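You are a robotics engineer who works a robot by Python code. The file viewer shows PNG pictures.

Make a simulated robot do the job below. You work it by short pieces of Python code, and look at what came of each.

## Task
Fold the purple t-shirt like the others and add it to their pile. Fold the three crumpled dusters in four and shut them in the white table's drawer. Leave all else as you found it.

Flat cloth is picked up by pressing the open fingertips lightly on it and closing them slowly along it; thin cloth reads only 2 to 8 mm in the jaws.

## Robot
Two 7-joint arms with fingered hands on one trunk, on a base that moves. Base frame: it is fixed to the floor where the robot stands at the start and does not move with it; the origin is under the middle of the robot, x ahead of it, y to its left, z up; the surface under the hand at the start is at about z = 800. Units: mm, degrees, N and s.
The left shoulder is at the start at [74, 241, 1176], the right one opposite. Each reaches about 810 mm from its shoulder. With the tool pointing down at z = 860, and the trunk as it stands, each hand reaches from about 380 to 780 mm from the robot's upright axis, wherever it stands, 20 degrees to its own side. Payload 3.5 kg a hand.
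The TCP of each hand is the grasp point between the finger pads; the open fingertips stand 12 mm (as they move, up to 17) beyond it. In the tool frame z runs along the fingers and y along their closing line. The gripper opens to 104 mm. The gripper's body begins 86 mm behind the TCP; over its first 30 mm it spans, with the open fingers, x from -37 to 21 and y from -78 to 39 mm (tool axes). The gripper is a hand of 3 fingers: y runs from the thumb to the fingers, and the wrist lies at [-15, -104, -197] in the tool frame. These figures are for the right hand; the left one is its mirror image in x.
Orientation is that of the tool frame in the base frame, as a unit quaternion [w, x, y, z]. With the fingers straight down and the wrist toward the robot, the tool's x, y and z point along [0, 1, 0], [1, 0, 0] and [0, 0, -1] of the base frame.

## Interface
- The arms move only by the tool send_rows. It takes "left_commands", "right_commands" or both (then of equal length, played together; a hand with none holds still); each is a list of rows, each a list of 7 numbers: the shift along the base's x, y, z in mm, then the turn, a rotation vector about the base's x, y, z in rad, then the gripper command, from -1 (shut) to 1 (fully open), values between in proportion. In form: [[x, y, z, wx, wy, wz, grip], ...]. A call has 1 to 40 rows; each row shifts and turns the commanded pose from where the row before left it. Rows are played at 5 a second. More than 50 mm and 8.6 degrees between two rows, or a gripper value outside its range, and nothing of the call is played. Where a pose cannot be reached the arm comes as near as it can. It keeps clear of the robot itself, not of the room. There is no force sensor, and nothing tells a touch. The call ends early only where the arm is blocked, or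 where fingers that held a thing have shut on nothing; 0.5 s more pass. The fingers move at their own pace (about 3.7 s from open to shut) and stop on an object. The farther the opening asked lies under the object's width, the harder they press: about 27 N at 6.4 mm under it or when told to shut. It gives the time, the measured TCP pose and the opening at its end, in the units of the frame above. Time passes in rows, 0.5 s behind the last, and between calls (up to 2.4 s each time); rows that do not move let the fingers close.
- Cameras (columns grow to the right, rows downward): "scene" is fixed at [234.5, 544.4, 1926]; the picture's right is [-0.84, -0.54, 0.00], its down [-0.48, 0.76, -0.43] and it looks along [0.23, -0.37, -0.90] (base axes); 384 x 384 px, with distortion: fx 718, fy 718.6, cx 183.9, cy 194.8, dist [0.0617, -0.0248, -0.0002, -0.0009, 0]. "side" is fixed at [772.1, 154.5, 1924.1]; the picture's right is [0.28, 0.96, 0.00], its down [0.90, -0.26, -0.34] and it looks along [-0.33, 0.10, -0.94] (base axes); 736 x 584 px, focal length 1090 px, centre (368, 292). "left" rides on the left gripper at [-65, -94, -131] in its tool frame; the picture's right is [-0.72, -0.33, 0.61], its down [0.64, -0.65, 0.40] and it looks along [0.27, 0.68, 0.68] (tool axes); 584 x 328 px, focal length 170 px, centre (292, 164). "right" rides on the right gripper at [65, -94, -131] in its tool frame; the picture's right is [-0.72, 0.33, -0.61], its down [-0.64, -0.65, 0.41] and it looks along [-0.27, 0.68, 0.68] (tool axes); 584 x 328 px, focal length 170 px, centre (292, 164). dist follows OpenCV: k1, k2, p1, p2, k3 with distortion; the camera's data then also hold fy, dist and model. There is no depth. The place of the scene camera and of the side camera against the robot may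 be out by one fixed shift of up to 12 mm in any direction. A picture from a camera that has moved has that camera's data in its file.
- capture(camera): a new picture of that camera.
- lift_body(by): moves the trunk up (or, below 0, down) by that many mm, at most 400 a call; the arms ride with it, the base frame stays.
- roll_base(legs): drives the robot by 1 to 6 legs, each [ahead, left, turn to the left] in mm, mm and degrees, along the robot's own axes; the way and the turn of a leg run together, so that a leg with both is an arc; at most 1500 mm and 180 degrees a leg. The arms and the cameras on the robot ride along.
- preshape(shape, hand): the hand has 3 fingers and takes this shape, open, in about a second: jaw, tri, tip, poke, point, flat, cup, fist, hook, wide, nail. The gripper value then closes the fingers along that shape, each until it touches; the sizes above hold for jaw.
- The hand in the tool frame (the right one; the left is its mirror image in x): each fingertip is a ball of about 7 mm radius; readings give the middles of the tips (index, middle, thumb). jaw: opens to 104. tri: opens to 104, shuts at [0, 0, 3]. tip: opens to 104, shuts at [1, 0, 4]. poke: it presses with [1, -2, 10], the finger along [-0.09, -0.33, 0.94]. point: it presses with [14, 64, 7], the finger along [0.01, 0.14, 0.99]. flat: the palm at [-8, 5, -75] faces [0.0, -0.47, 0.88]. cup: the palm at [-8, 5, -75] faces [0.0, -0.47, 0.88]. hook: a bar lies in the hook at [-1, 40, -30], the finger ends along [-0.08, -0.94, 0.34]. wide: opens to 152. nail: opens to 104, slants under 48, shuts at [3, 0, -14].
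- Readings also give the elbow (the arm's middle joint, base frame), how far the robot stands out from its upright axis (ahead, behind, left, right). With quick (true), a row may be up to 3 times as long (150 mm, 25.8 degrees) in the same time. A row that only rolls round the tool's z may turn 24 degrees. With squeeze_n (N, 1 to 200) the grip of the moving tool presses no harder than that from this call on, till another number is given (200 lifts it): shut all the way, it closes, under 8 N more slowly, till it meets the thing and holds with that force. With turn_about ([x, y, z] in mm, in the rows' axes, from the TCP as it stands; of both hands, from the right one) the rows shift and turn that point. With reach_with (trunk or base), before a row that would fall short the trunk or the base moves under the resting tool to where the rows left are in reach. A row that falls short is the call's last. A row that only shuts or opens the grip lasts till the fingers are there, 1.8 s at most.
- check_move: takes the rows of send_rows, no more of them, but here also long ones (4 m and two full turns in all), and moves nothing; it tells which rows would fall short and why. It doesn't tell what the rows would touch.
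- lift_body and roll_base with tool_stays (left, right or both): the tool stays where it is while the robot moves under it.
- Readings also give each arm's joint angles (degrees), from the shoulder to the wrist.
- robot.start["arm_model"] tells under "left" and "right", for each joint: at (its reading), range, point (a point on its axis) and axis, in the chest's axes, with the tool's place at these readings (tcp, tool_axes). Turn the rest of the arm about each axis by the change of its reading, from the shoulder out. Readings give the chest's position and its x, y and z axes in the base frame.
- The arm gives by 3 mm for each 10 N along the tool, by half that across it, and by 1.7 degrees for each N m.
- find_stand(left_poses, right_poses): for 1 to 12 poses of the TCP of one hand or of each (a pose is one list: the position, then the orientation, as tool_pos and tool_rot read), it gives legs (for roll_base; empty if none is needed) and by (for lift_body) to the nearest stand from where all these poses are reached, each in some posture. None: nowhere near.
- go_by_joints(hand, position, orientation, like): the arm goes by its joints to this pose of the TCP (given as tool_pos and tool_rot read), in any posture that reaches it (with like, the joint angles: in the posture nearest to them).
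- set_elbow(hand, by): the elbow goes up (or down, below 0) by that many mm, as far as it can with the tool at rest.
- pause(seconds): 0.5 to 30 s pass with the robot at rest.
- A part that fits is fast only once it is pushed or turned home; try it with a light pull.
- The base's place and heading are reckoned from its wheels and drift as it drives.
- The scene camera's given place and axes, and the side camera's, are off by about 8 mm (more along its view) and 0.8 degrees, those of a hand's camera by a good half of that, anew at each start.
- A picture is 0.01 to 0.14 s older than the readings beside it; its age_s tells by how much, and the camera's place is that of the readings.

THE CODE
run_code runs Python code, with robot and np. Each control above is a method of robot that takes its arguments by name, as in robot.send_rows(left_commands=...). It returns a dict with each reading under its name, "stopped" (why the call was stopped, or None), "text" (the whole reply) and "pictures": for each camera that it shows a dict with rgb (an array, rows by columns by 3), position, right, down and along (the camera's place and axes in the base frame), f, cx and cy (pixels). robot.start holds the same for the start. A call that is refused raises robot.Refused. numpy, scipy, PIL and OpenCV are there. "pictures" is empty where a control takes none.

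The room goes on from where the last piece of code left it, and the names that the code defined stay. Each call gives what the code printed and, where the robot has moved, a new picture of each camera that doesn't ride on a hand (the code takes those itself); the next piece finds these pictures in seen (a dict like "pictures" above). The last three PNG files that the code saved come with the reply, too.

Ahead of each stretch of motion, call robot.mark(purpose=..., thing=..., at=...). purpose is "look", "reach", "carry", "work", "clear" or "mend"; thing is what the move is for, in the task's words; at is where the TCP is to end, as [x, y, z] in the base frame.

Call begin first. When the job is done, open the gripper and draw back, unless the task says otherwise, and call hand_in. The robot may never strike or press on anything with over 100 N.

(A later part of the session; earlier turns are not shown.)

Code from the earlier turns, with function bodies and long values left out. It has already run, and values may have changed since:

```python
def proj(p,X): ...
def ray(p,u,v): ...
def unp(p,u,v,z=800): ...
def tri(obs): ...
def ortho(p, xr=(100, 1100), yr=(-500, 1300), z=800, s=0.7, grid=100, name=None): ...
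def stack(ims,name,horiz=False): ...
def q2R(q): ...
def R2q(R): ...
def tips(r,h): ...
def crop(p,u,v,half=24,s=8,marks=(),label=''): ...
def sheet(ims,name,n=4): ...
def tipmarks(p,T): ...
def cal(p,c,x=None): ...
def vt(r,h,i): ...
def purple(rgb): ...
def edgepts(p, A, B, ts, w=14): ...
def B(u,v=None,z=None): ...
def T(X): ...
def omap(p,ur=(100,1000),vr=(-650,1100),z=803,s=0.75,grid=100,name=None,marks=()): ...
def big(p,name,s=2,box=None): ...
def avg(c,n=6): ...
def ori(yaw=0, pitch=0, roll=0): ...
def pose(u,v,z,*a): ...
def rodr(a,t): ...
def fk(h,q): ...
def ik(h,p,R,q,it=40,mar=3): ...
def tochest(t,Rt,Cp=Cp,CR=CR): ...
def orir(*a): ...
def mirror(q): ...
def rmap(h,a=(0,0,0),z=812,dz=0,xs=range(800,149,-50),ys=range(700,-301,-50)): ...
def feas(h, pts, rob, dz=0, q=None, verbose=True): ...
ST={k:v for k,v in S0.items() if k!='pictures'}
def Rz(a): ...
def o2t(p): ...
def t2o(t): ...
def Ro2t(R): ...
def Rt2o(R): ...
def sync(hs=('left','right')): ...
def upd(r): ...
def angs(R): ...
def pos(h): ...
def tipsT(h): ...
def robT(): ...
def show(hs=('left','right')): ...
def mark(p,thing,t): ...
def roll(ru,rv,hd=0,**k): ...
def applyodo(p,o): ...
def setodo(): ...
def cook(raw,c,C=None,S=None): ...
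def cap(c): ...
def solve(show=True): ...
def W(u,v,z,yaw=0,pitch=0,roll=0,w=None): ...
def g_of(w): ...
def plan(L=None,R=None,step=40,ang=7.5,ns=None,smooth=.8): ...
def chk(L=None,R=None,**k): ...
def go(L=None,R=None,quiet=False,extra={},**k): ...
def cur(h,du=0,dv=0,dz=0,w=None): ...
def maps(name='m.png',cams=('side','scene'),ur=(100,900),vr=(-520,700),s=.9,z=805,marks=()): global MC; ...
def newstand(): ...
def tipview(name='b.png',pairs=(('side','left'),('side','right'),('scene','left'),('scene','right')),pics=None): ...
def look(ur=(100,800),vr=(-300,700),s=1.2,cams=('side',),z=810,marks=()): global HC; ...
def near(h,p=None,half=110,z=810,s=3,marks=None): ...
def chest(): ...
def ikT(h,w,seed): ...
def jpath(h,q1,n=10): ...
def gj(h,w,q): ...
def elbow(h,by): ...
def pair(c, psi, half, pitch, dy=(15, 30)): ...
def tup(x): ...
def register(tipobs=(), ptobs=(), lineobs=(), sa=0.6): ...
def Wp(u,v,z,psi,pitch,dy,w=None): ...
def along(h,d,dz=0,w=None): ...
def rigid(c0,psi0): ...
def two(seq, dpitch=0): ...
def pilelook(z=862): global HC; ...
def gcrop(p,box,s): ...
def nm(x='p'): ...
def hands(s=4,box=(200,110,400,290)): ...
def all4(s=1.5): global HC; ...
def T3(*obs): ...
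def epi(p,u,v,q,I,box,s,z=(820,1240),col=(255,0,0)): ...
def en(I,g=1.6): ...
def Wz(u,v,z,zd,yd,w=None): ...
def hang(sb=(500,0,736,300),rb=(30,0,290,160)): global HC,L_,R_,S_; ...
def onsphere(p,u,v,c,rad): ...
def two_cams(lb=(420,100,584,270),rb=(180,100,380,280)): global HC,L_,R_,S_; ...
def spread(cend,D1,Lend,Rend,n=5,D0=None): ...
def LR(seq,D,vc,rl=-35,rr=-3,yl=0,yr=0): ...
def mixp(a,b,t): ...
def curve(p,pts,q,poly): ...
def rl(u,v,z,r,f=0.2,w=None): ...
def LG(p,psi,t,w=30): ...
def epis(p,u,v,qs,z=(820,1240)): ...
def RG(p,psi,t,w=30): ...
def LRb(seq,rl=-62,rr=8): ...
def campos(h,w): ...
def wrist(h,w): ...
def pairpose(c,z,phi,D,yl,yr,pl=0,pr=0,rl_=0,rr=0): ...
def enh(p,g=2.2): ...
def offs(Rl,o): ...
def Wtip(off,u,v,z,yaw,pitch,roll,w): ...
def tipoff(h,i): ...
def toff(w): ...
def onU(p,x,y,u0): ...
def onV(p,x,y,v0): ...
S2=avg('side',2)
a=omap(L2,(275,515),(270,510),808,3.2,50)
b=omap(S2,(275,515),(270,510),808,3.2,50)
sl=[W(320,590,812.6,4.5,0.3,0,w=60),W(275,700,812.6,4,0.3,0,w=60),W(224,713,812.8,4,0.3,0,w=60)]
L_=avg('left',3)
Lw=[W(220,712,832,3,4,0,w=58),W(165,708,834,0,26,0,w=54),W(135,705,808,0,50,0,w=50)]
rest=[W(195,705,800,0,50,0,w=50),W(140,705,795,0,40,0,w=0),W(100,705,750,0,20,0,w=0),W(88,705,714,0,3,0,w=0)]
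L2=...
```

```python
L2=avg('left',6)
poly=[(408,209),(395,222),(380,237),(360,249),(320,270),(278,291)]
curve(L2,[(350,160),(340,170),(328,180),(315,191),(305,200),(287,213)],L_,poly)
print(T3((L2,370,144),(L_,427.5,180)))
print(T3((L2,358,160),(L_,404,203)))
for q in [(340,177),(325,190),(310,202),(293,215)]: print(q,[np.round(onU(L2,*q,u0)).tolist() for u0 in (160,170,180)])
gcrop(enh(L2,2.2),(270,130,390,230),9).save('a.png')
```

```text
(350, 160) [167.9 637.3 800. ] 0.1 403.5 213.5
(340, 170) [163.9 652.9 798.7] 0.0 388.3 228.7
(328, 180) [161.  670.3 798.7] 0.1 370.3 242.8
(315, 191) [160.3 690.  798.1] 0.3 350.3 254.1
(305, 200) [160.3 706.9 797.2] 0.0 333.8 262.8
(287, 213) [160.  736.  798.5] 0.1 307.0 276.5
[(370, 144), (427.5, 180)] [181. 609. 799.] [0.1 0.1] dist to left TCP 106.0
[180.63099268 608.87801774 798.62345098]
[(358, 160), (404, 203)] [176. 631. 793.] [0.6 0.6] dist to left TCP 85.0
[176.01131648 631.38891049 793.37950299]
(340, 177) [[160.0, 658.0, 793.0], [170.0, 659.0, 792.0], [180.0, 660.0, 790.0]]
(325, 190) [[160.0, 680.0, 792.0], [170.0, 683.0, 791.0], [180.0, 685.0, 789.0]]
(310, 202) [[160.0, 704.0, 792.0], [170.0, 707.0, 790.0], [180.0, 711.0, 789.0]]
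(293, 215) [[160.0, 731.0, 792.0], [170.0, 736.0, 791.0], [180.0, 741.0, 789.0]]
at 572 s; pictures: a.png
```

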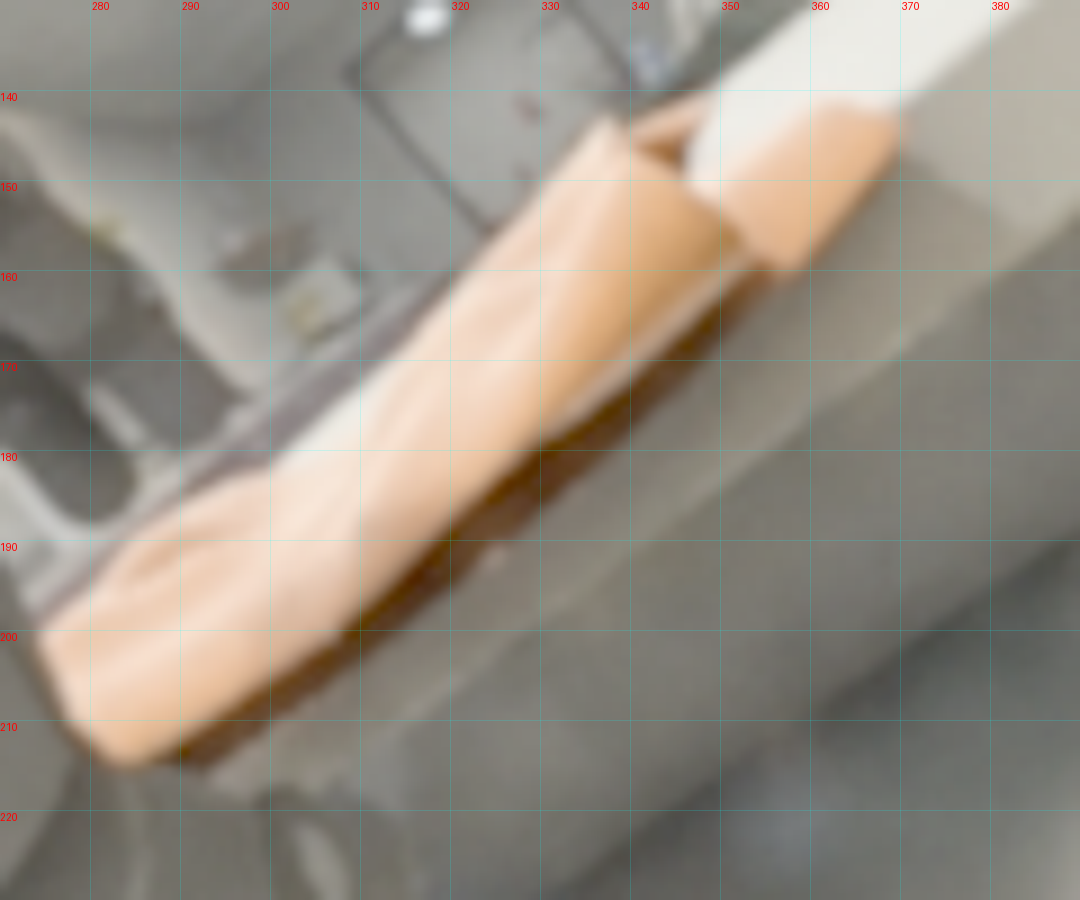

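```python
Lw=[W(160,712,802,0,50,0,w=50),W(202.5,713,802,0,50,0,w=50)]
cl=[W(194,713,807,0,50,0,w=26),W(180,713,804.5,0,50,0,w=0),W(180,713,804.5,0,50,0,w=0)]
go(Lw,None,ns=[2,4])
print(tipsT('left'))
L1=avg('left',2)
go(cl,None,ns=[5,6,1],smooth=0)
print(tipsT('left'))
L2=avg('left',2)
stack([gcrop(enh(L1,1.5),(220,120,400,290),5),gcrop(enh(L2,1.5),(220,120,400,290),5)],'a.png',horiz=True)
```

```text
t 573.5 stopped None rob [-113.1  118.5   20.9] chest z 1178.1
  left [204.  712.9 802.3] [-0.  50.   0.1] w 49.9 err [ 1.5 -0.1  0.3] tipz [824.5 824.1 774.9] q [   1   36   14   74  137  -43 -106]
[[227.12519424 706.54356741 824.54102931]
 [227.8114873  723.84409379 824.14004418]
 [185.05995114 713.17069572 774.8726642 ]]
t 576.4 stopped None rob [-113.1  118.5   20.9] chest z 1178.1
  left [181.1 712.9 804.9] [-0.  50.   0.1] w 8.0 err [ 1.1 -0.   0.4] tipz [809.5 810.3 799.9] q [  -4   36   18   76  138  -44 -105]
[[188.99325886 710.63368423 809.49151388]
 [188.08065122 723.43250919 810.28977888]
 [177.91332645 712.75986825 799.86527686]]
at 577 s; pictures: scene, side, a.png
```

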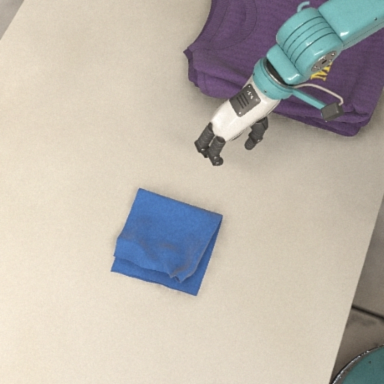

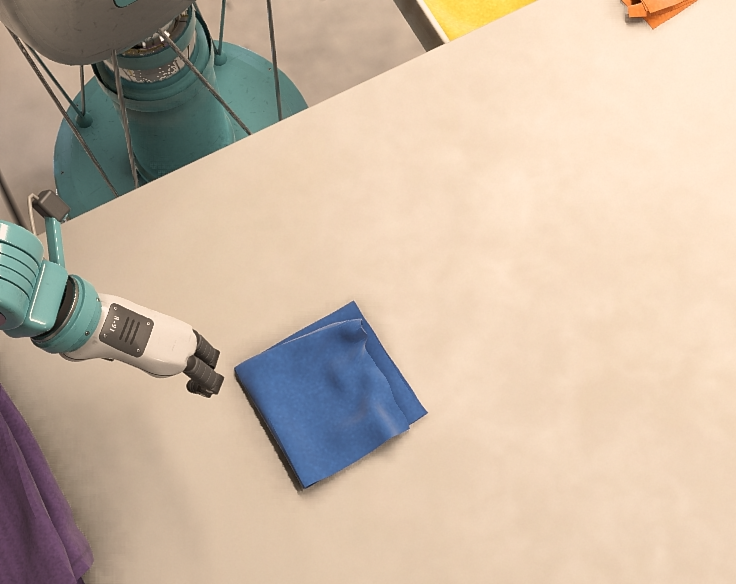

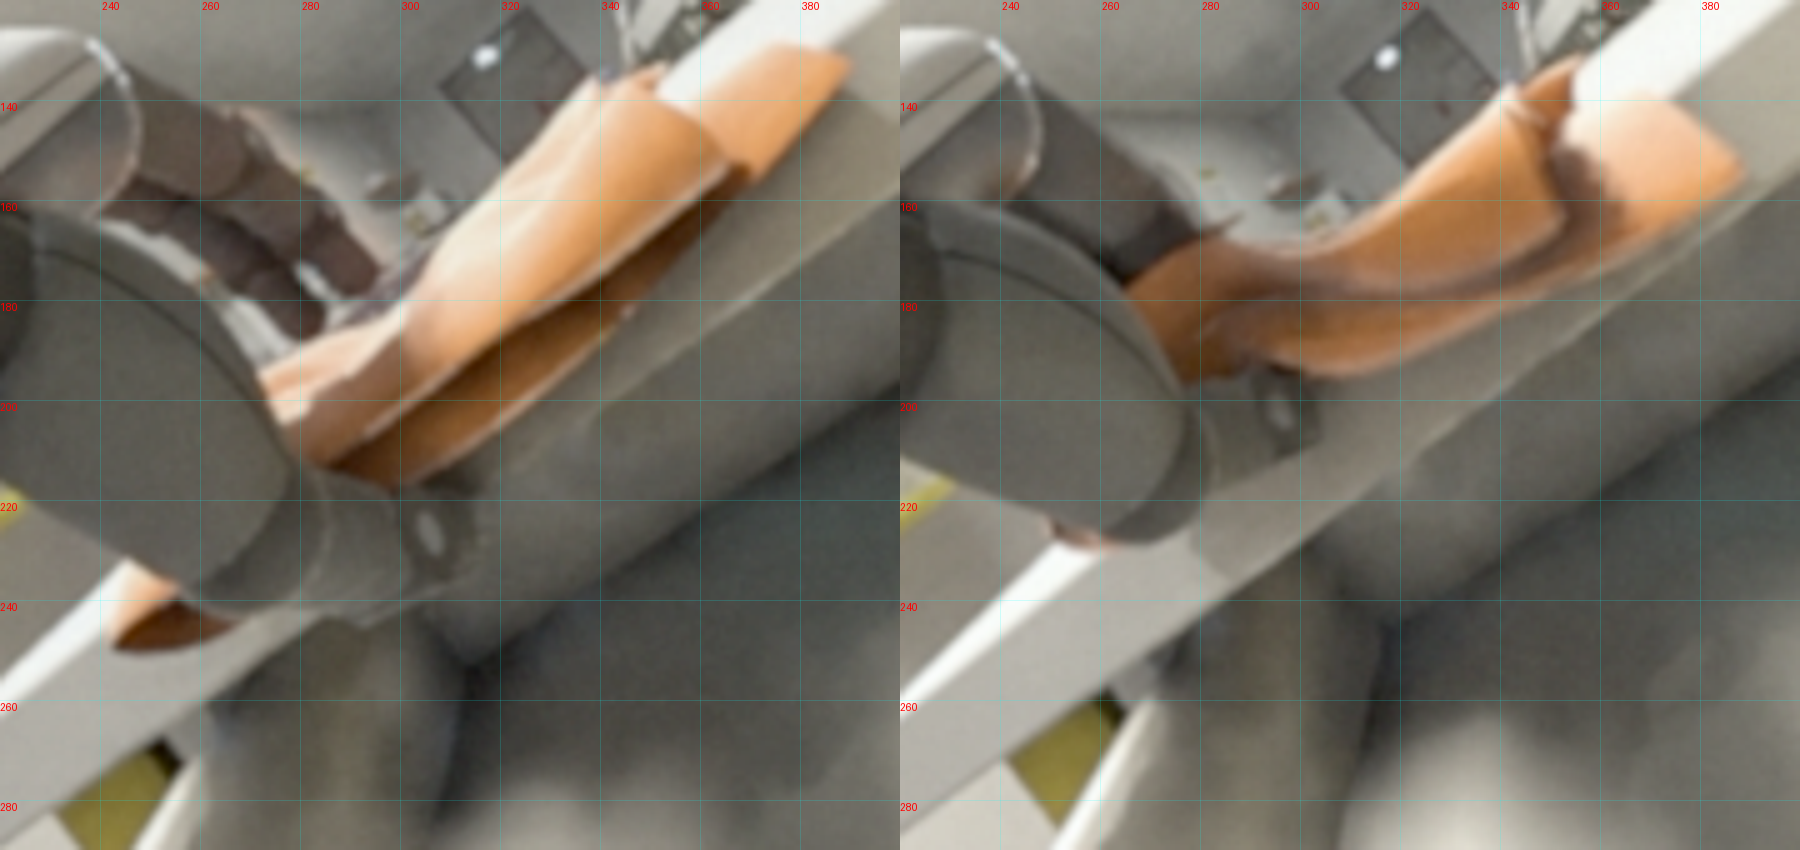

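```python
mark('carry','orange duster: into the drawer',(70,711,713))
Lw=[W(146,712,796,0,42,0,w=0),W(116,711,768,0,32,0,w=0),W(86,711,740,0,22,0,w=0)]
if chk(Lw+[W(65,711,713,0,15,0,w=0)],None):
    go(Lw,None,ns=[3,3,4])
    L2=avg('left',2)
    gcrop(L2,(180,60,480,328),4).save('a.png')
```

```text
7 rows: every row is in reach
t 579.3 stopped None rob [-113.1  118.5   20.9] chest z 1178.0
  left [ 86.9 711.1 740.6] [ 0.1 22.2  0. ] w 5.8 err [0.9 0.1 0.6] tipz [740.5 740.7 737.1] q [-23  54  12  86 129 -29 -85]
at 580 s; pictures: scene, side, a.png
```

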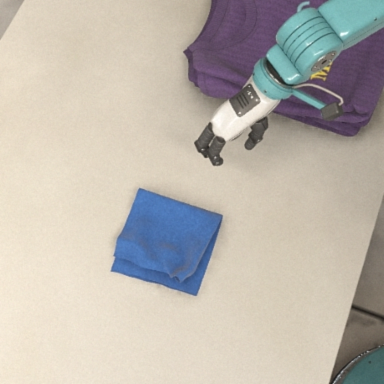

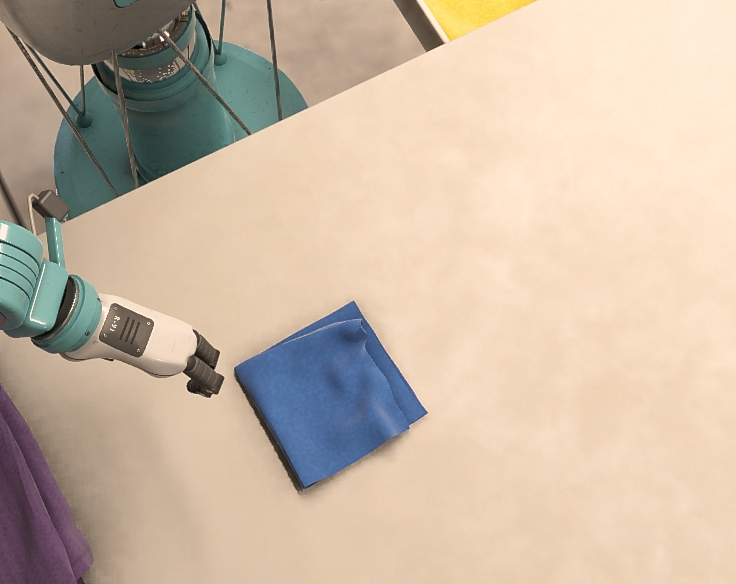

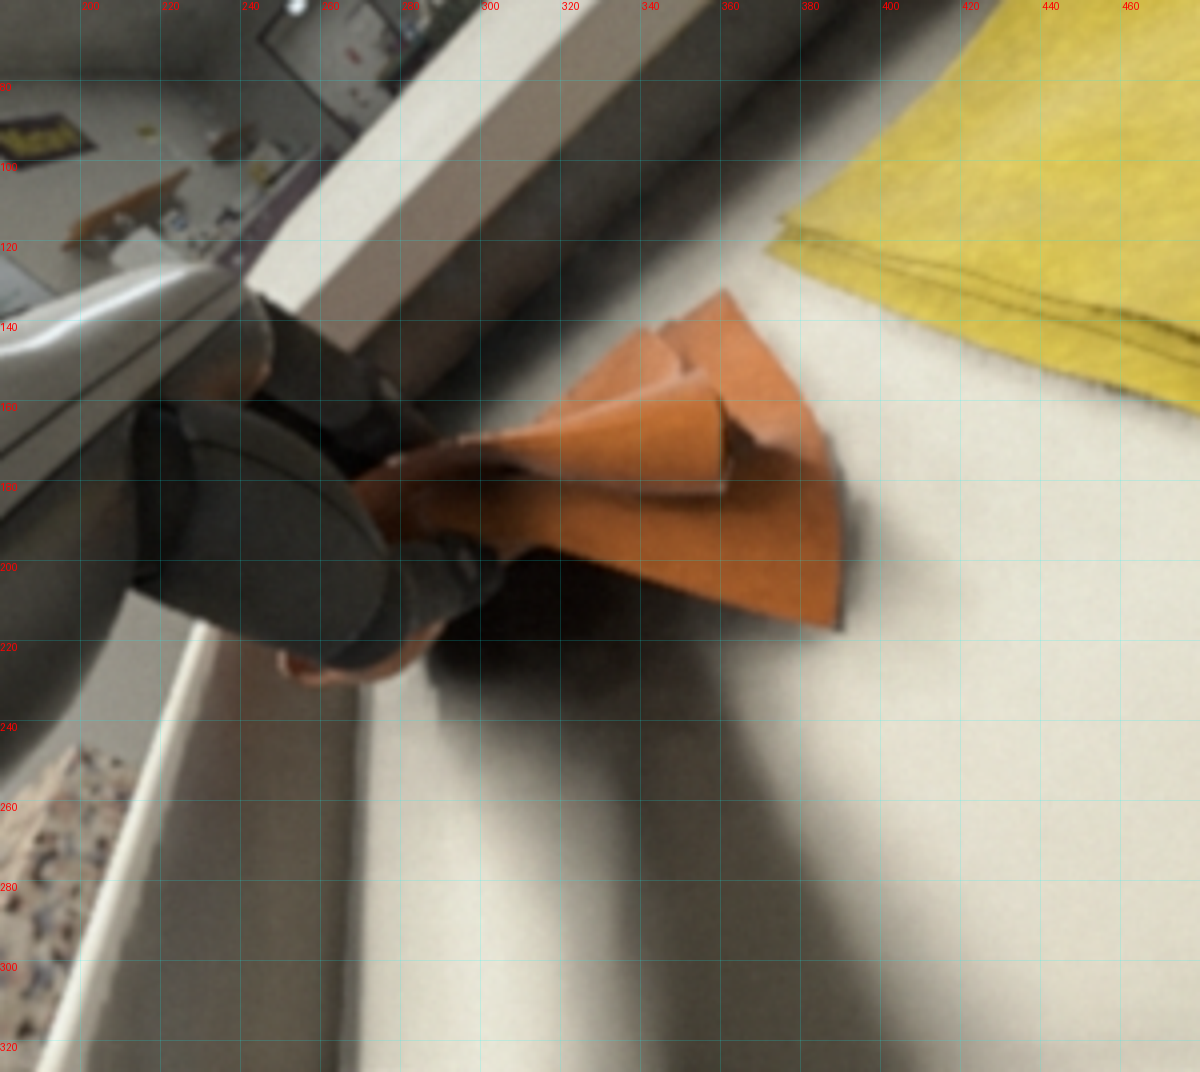

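```python
go([W(80,711,717,0,16,0,w=0)],None,ns=[4])
L1=avg('left',2)
mark('clear','orange duster: let go',(40,705,770))
go([W(70,711,719,0,8,0,w=26),W(36,711,722,0,3,0,w=32),W(36,705,770,0,0,0,w=40)],None,ns=[6,5,3])
L2=avg('left',3)
stack([gcrop(enh(L1,1.4),(240,100,420,300),4),gcrop(enh(L2,1.4),(240,100,420,300),4)],'a.png',horiz=True)
a=omap(L2,(0,260),(570,810),705,3.2,50); a.save('b.png')
```

```text
t 581.1 stopped None rob [-113.1  118.5   20.9] chest z 1177.6
  left [ 81.4 712.  717.8] [ 0.2 16.2  0.2] w 5.8 err [1.4 1.  0.8] tipz [716.9 717.  715. ] q [-21  59   3  85 128 -24 -81]
t 584.7 stopped None rob [-113.1  118.5   20.9] chest z 1177.6
  left [ 37.4 704.1 769.8] [-0.1 -0.  -0.2] w 38.4 err [ 1.4 -0.9 -0.2] tipz [765.8 765.2 766.2] q [-68  79  37 101 108 -18 -41]
at 585 s; pictures: scene, side, a.png, b.png
```

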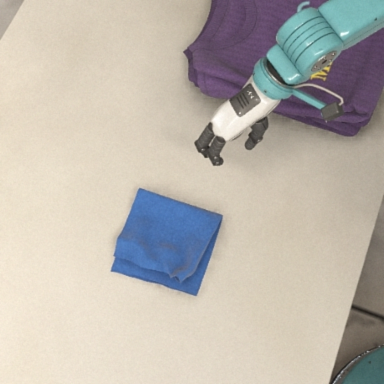

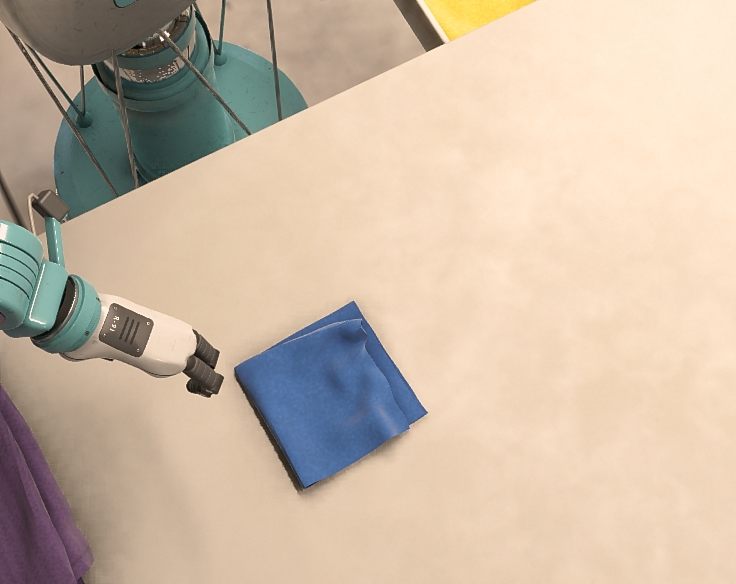

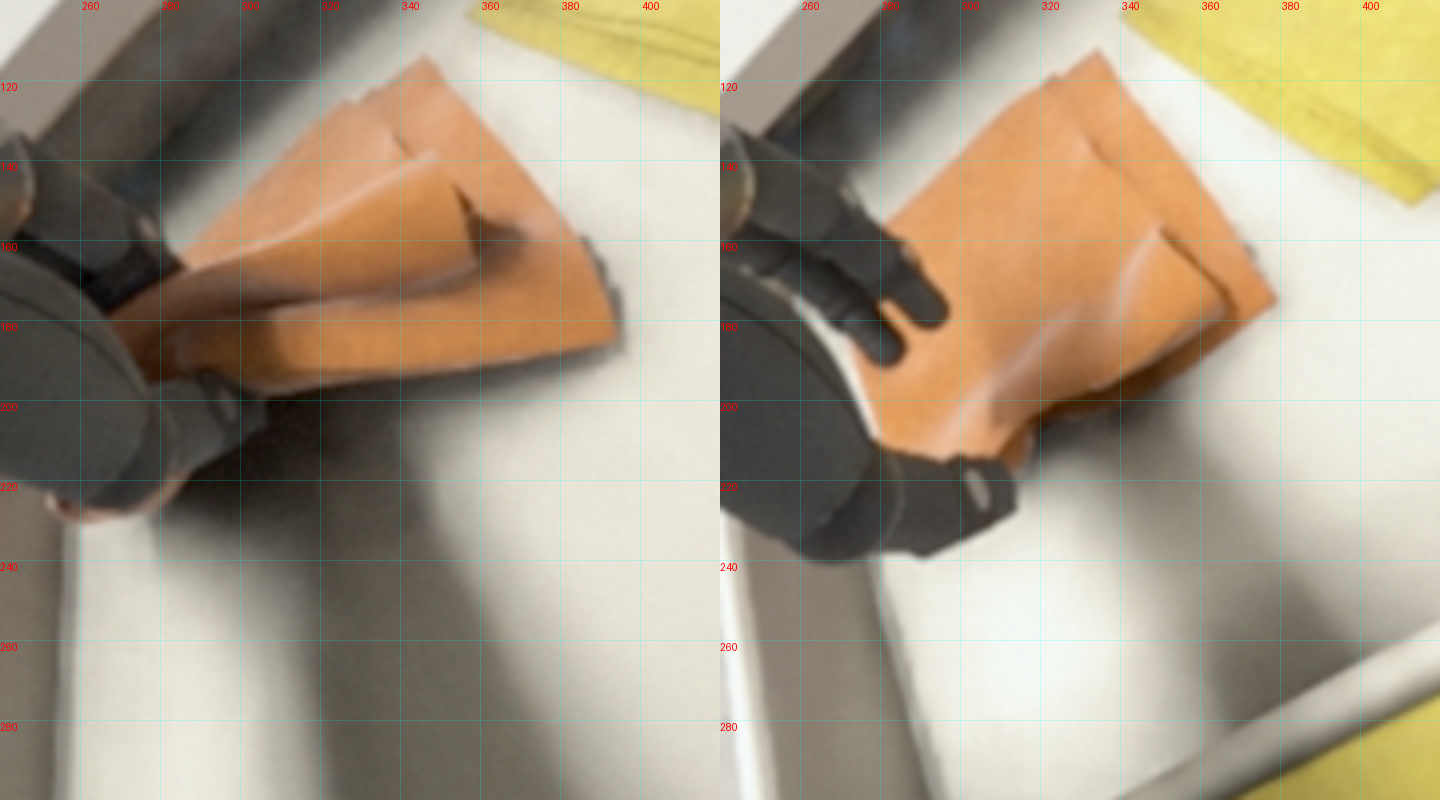

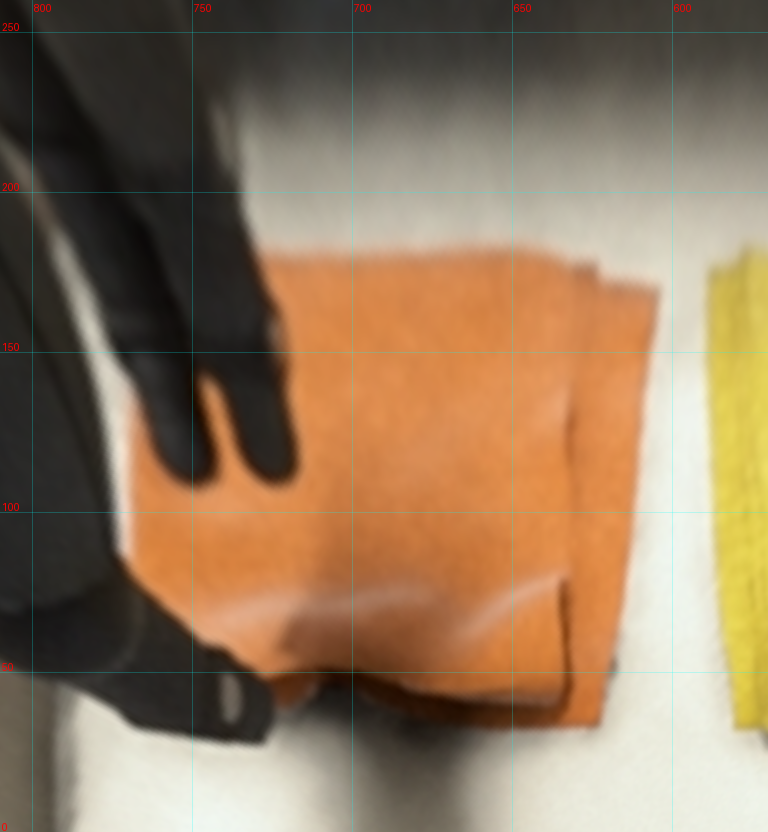

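```python
Rw=[W(490,50,870,78,0,0,w=58),W(505,83,835,92.5,0.3,0,w=60),W(505,83,813.5,92.5,0.3,0,w=60)]
sl=[W(450,170,813.5,92,0.3,0,w=60),W(300,440,813.5,90,0.3,0,w=60),W(270,505,813.5,90,0.3,0,w=60),W(227,516,813.5,90,0.3,0,w=60)]
chk(None,Rw+sl)
feas('right',[(505,83,813,92,0,0),(400,260,813,90,0,0),(300,440,813,90,0,0),(227,516,813,90,0,0)],robT())
feas('left',[(400,260,813,0,0,0),(430,200,813,0,0,0),(227,516,813,0,0,0)],robT())
```

```text
23 rows: every row is in reach
right (505, 83, 813, 92, 0, 0) err 0.1 [ 57.  39. -48.  68.  88. -69. -60.]
right (400, 260, 813, 90, 0, 0) err 0.0 [ 58.  24. -59.  83.  67. -61. -25.]
right (300, 440, 813, 90, 0, 0) err 0.1 [ 62.  -6. -67.  63.  52. -58. -11.]
right (227, 516, 813, 90, 0, 0) err 4.7 [ 74. -20. -90.  50.  64. -44.   4.]
left (400, 260, 813, 0, 0, 0) err 0.0 [ 37.  -9. -38.  85.  -1. -78.  20.]
left (430, 200, 813, 0, 0, 0) err 0.2 [ 43. -19. -40.  70.  -6. -73.  25.]
left (227, 516, 813, 0, 0, 0) err 0.1 [ 12.  31.  -8. 119.  33. -77.   2.]
at 585 s; pictures: scene, side
```

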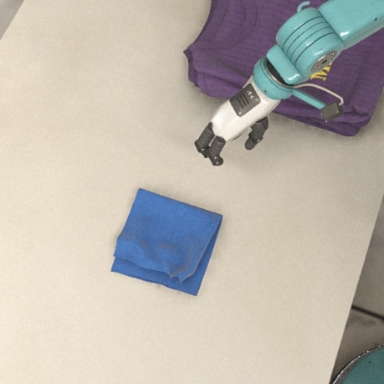

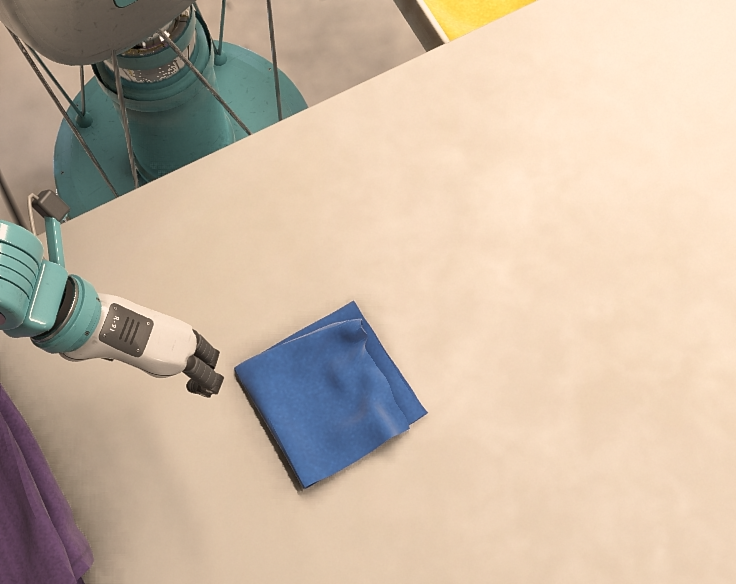

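```python
mark('reach','blue duster',(505,83,814))
Rw=[W(490,50,875,78,0,0,w=58),W(505,83,835,92.5,0.3,0,w=60),W(505,83,814.2,92.5,0.3,0,w=60)]
go(None,Rw,ns=[5,3,4])
print(tipsT('right'))
mark('carry','blue duster: slide it to the table edge over the drawer',(227,516,814))
go(None,[W(460,160,814.2,92,0.3,0,w=60)],ns=[8])
print(tipsT('right'))
R2=avg('right',2);S2=avg('side',2)
a=omap(R2,(350,590),(40,280),808,3.2,50); b=omap(S2,(350,590),(40,280),808,3.2,50)
stack([a,b],'b.png',horiz=True)
```

```text
t 587.3 stopped None rob [-113.1  118.5   20.9] chest z 1178.1
  right [506.8  81.4 815.6] [92.4  0.6  0.2] w 58.2 err [ 1.8 -1.6  1.4] tipz [812.7 811.9 811.4] q [ 65  43 -63  67 100 -62 -62]
[[499.65665656 117.94222486 812.69894018]
 [516.23167875 118.83619722 811.85665002]
 [507.91846929  43.92964707 811.41022769]]
t 589.4 stopped None rob [-113.1  118.5   20.9] chest z 1177.6
  right [462.1 158.2 815.5] [91.8  0.7  0. ] w 34.6 err [ 2.1 -1.8  1.3] tipz [812.7 813.6 811.9] q [ 66  39 -69  78  92 -55 -45]
[[456.41664375 179.78259757 812.6665472 ]
 [471.8689864  181.55757842 813.57459441]
 [463.24195136 134.48034778 811.91067688]]
at 589 s; pictures: scene, side, b.png
```

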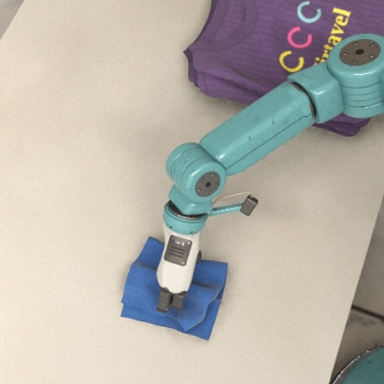

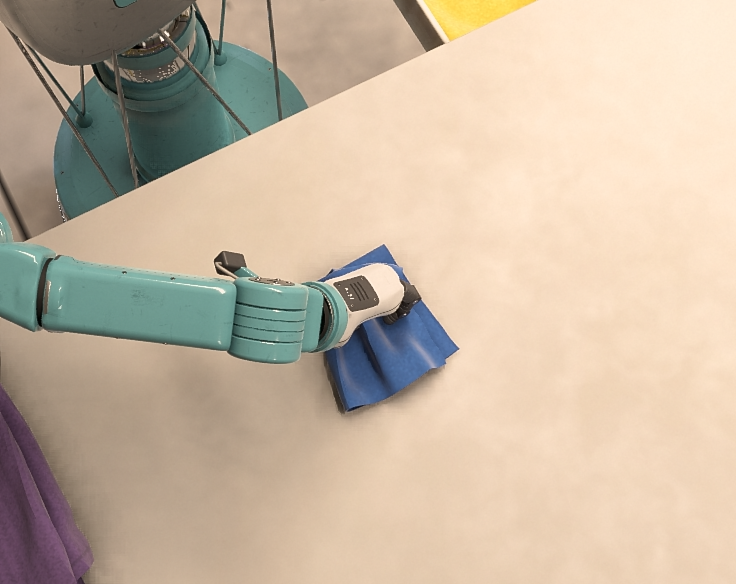

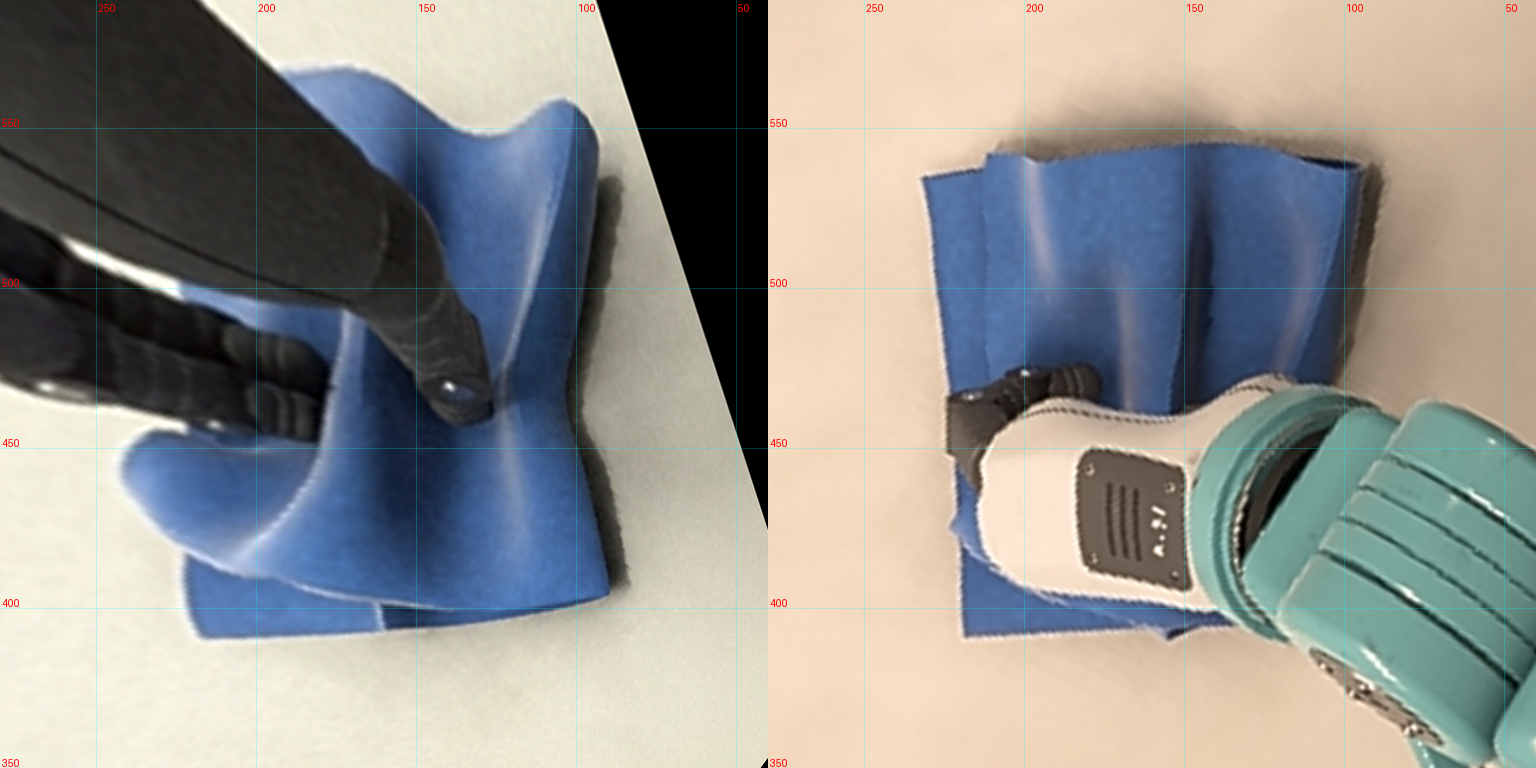

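```python
mark('mend','blue duster: flatten the ridge',(460,160,814))
go(None,[W(460,160,814.2,92,0.3,0,w=66),W(460,160,814.2,92,0.3,0,w=66)],ns=[5,1],smooth=0)
print(tipsT('right')); print(ST['text'][:1500])
R2=avg('right',2);S2=avg('side',2)
a=omap(R2,(350,590),(40,280),808,3.2,50); b=omap(S2,(350,590),(40,280),808,3.2,50)
stack([a,b],'b.png',horiz=True)
```

```text
t 592.8 stopped None rob [-113.1  118.5   20.9] chest z 1177.7
  right [461.5 158.1 815.5] [91.8  0.7  0. ] w 54.7 err [ 1.5 -1.8  1.3] tipz [811.9 812.9 812.6] q [ 66  39 -69  78  92 -55 -45]
[[454.15163574 190.38070934 811.89735342]
 [471.43721483 194.31293923 812.92998288]
 [461.94949656 126.8806989  812.6198766 ]]
time: 592.8
left_tool_pos: [-105.6, 689.6, 769.6]
left_tool_rot: [0.001, 0.627, 0.779, -0.001]
left_grip_width: 38.7
left_shape: jaw
left_fingertips: [[-5.9, 27.5, 4.0], [11.2, 27.3, 4.6], [-0.5, -28.1, 3.6]]
left_joint angles: [-67.6, 79.0, 37.0, 101.2, 108.1, -18.5, -41.4]
left_elbow: [-389.0, 558.0, 1143.0]
right_tool_pos: [426.4, 247.8, 815.5]
right_tool_rot: [-0.001, -0.124, 0.992, 0.006]
right_grip_width: 54.7
right_shape: jaw
right_fingertips: [[6.3, 32.4, 4.0], [-11.1, 35.8, 3.0], [0.5, -31.3, 2.5]]
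right_joint angles: [66.2, 39.4, -68.6, 78.2, 91.7, -55.3, -44.8]
right_elbow: [342.0, -99.0, 1049.0]
right joints allow a turn about the tool's z of: [200.0, -60.0]
trunk travel left (down, up): [-272.0, 482.0]
robot x, y, heading: [-126.1, 85.2, 33.4]
stands out: [590.0, 240.0, 610.0, 480.0]
chest position: [-81.2, 114.4, 1177.7]
chest axes: [[0.8263, 0.5427, -0.151], [-0.549, 0.8358, -0.0001], [0.1261, 0.083, 0.9885]]
at 593 s; pictures: scene, side, b.png
```

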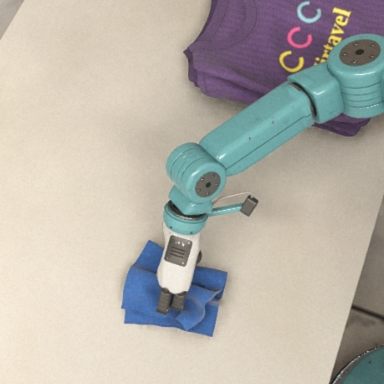

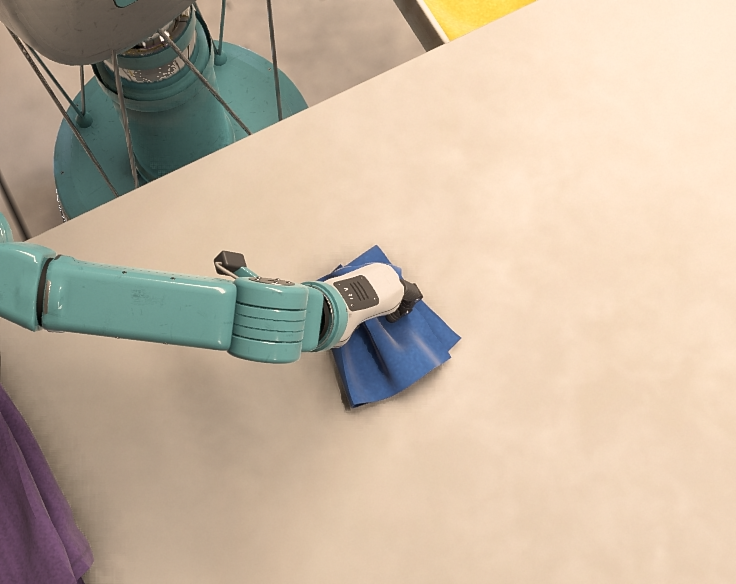

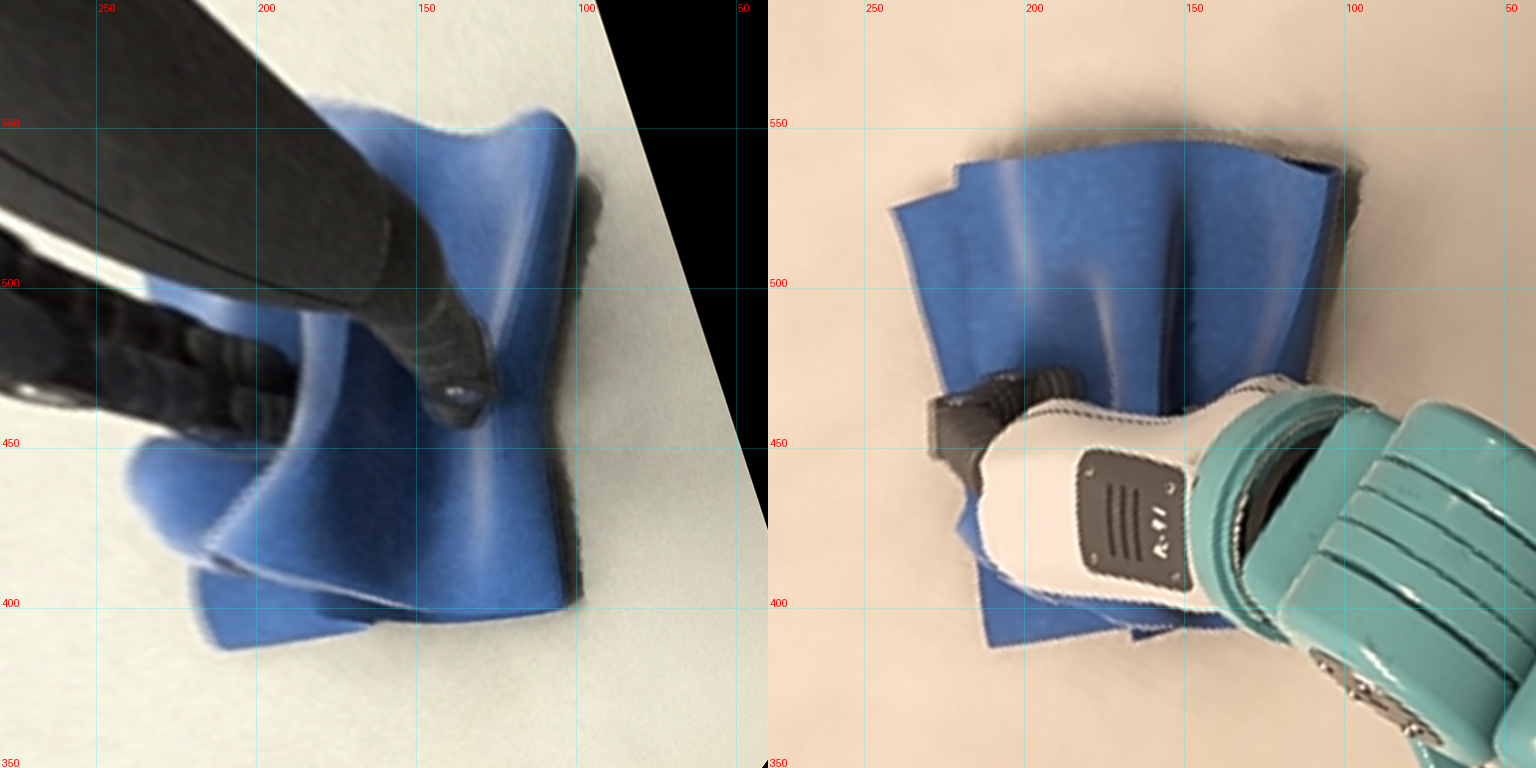

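```python
r=robot.pause(seconds=0.5); upd(r); show(('right',)); print(tipsT('right'))
R2=avg('right',3);S2=avg('side',3);C2=avg('scene',3)
stack([gcrop(enh(R2,1.5),(190,110,400,328),4),gcrop(enh(S2,1.4),(300,225,480,425),4)],'a.png',horiz=True)
gcrop(enh(C2,1.3),(105,220,245,350),6).save('b.png')
```

```text
t 594.4 stopped None rob [-113.1  118.5   20.9] chest z 1177.7
  right [461.4 158.8 815.7] [91.8  0.7  0. ] w 32.0 err [ 1.4 -1.2  1.5] tipz [811.9 811.7 812.1] q [ 66  39 -69  78  92 -55 -45]
[[454.96838768 178.83233023 811.94877331]
 [471.76876622 182.26492319 811.67566797]
 [462.17859407 134.03143247 812.09871703]]
at 594 s; pictures: scene, side, a.png, b.png
```

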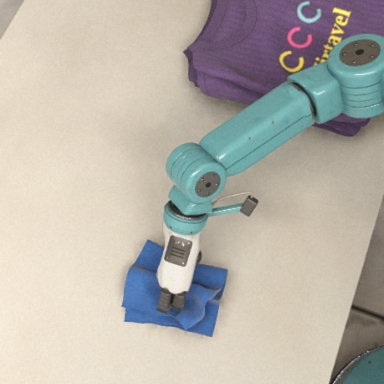

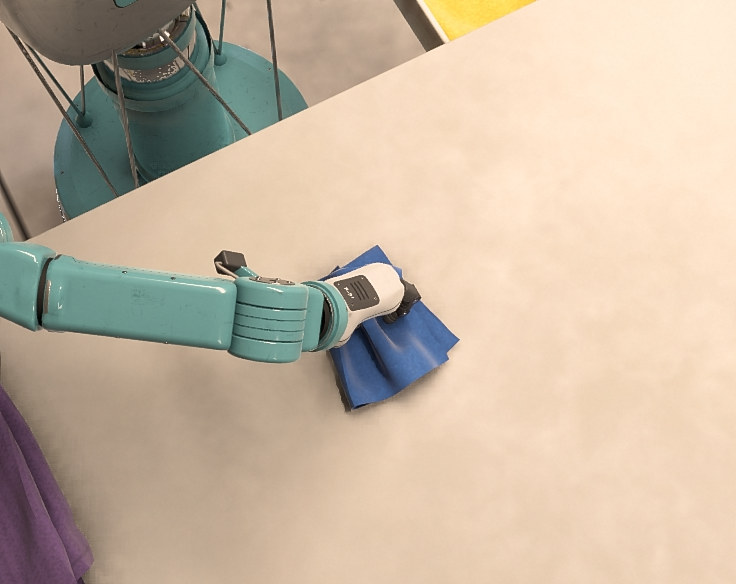

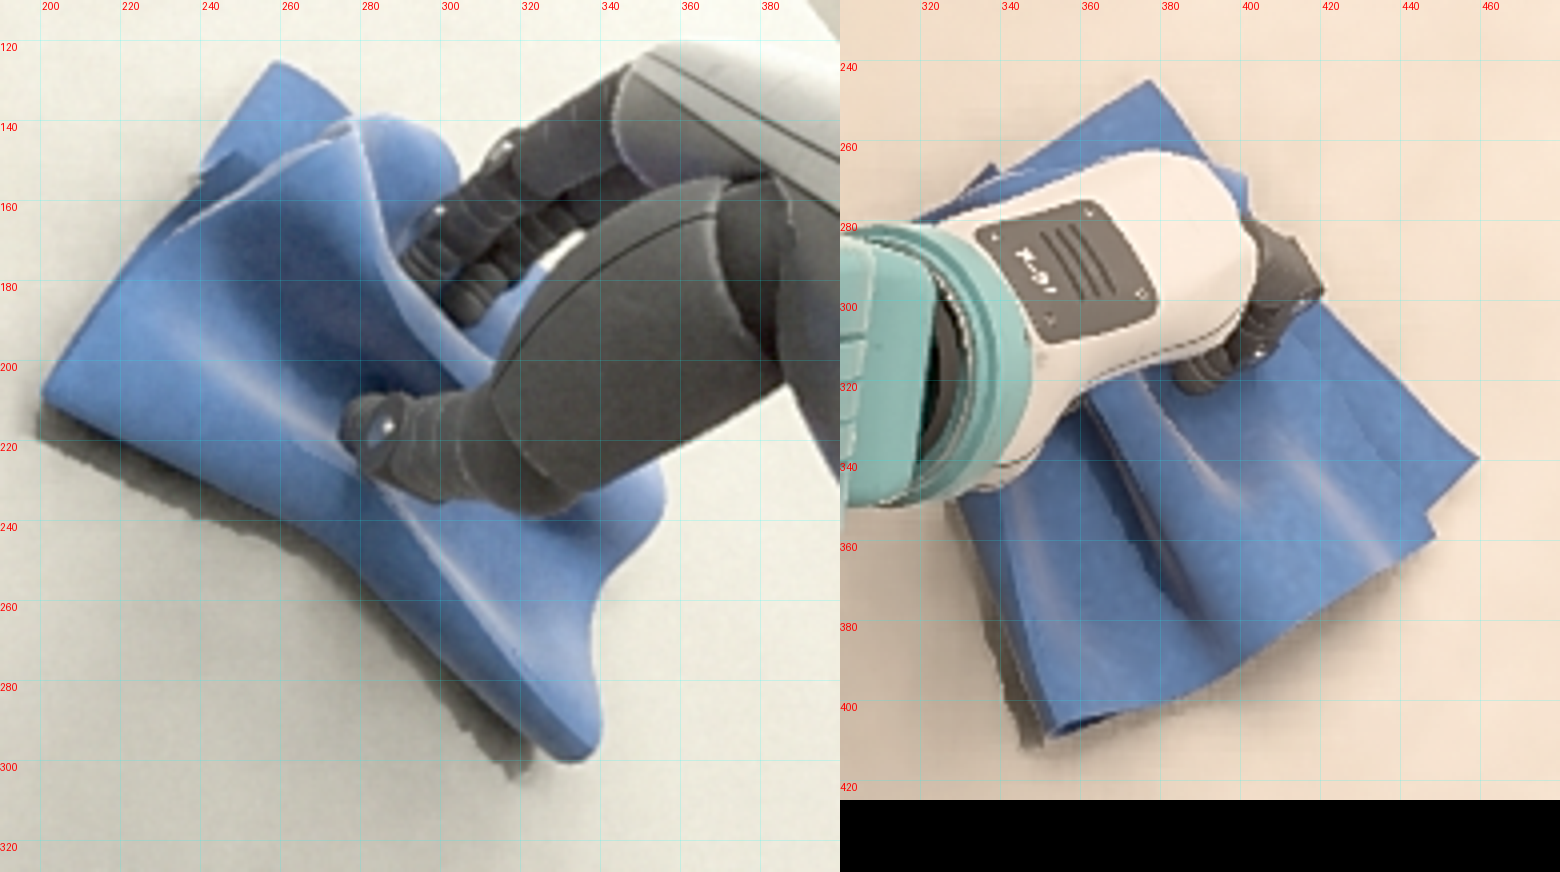

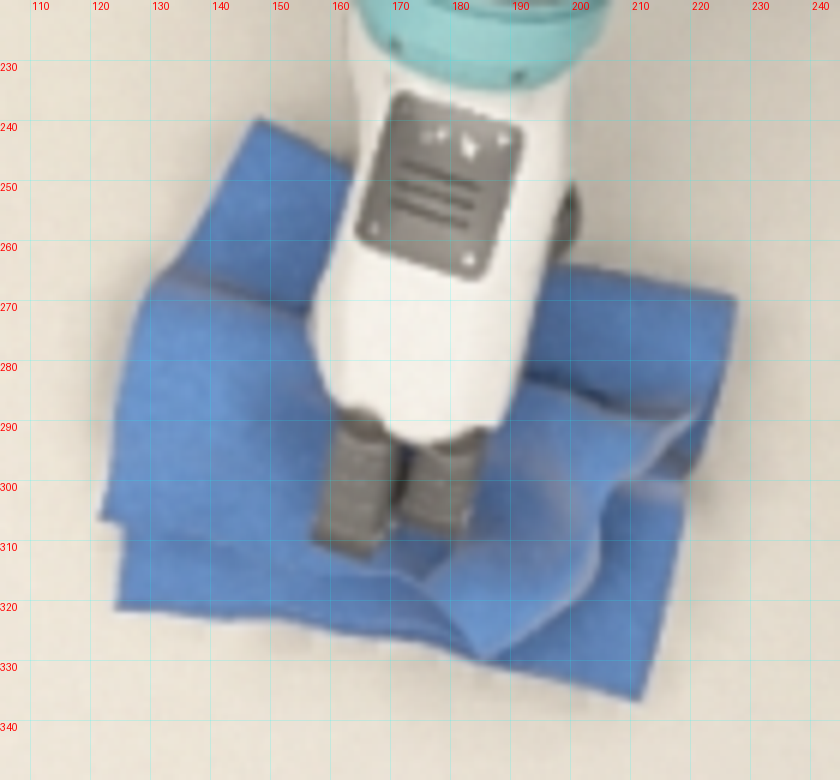

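```python
go(None,[W(460,160,814.4,92,0.3,0,w=82),W(460,160,814.4,92,0.3,0,w=82)],ns=[1,1],smooth=0)
w=ST['right_grip_width']
if w<72:
    go(None,[W(460,160,814.4,92,0.3,0,w=88)],ns=[1],smooth=0)
go(None,[W(460,160,850,92,0.3,0,w=88)],ns=[3])
print(tipsT('right'))
R2=avg('right',3);S2=avg('side',3)
a=omap(R2,(350,590),(40,280),808,3.2,50); b=omap(S2,(350,590),(40,280),808,3.2,50)
stack([a,b],'b.png',horiz=True)
```

```text
t 595.9 stopped None rob [-113.1  118.5   20.9] chest z 1177.7
  right [461.4 158.3 814.7] [91.8  0.6  0. ] w 86.4 err [ 1.4 -1.7  0.3] tipz [810.7 811.6 811.7] q [ 66  39 -69  78  92 -55 -45]
t 597.1 stopped None rob [-113.1  118.5   20.9] chest z 1177.6
  right [461.7 158.  850.2] [91.8  0.6  0. ] w 88.0 err [ 1.8 -2.   0.2] tipz [846.9 845.9 846.9] q [ 69  41 -68  82  92 -59 -41]
[[453.77953404 207.49653807 846.91058145]
 [471.65080822 208.66836154 845.90341282]
 [463.06344492 106.23318035 846.87338519]]
at 597 s; pictures: scene, side, b.png
```

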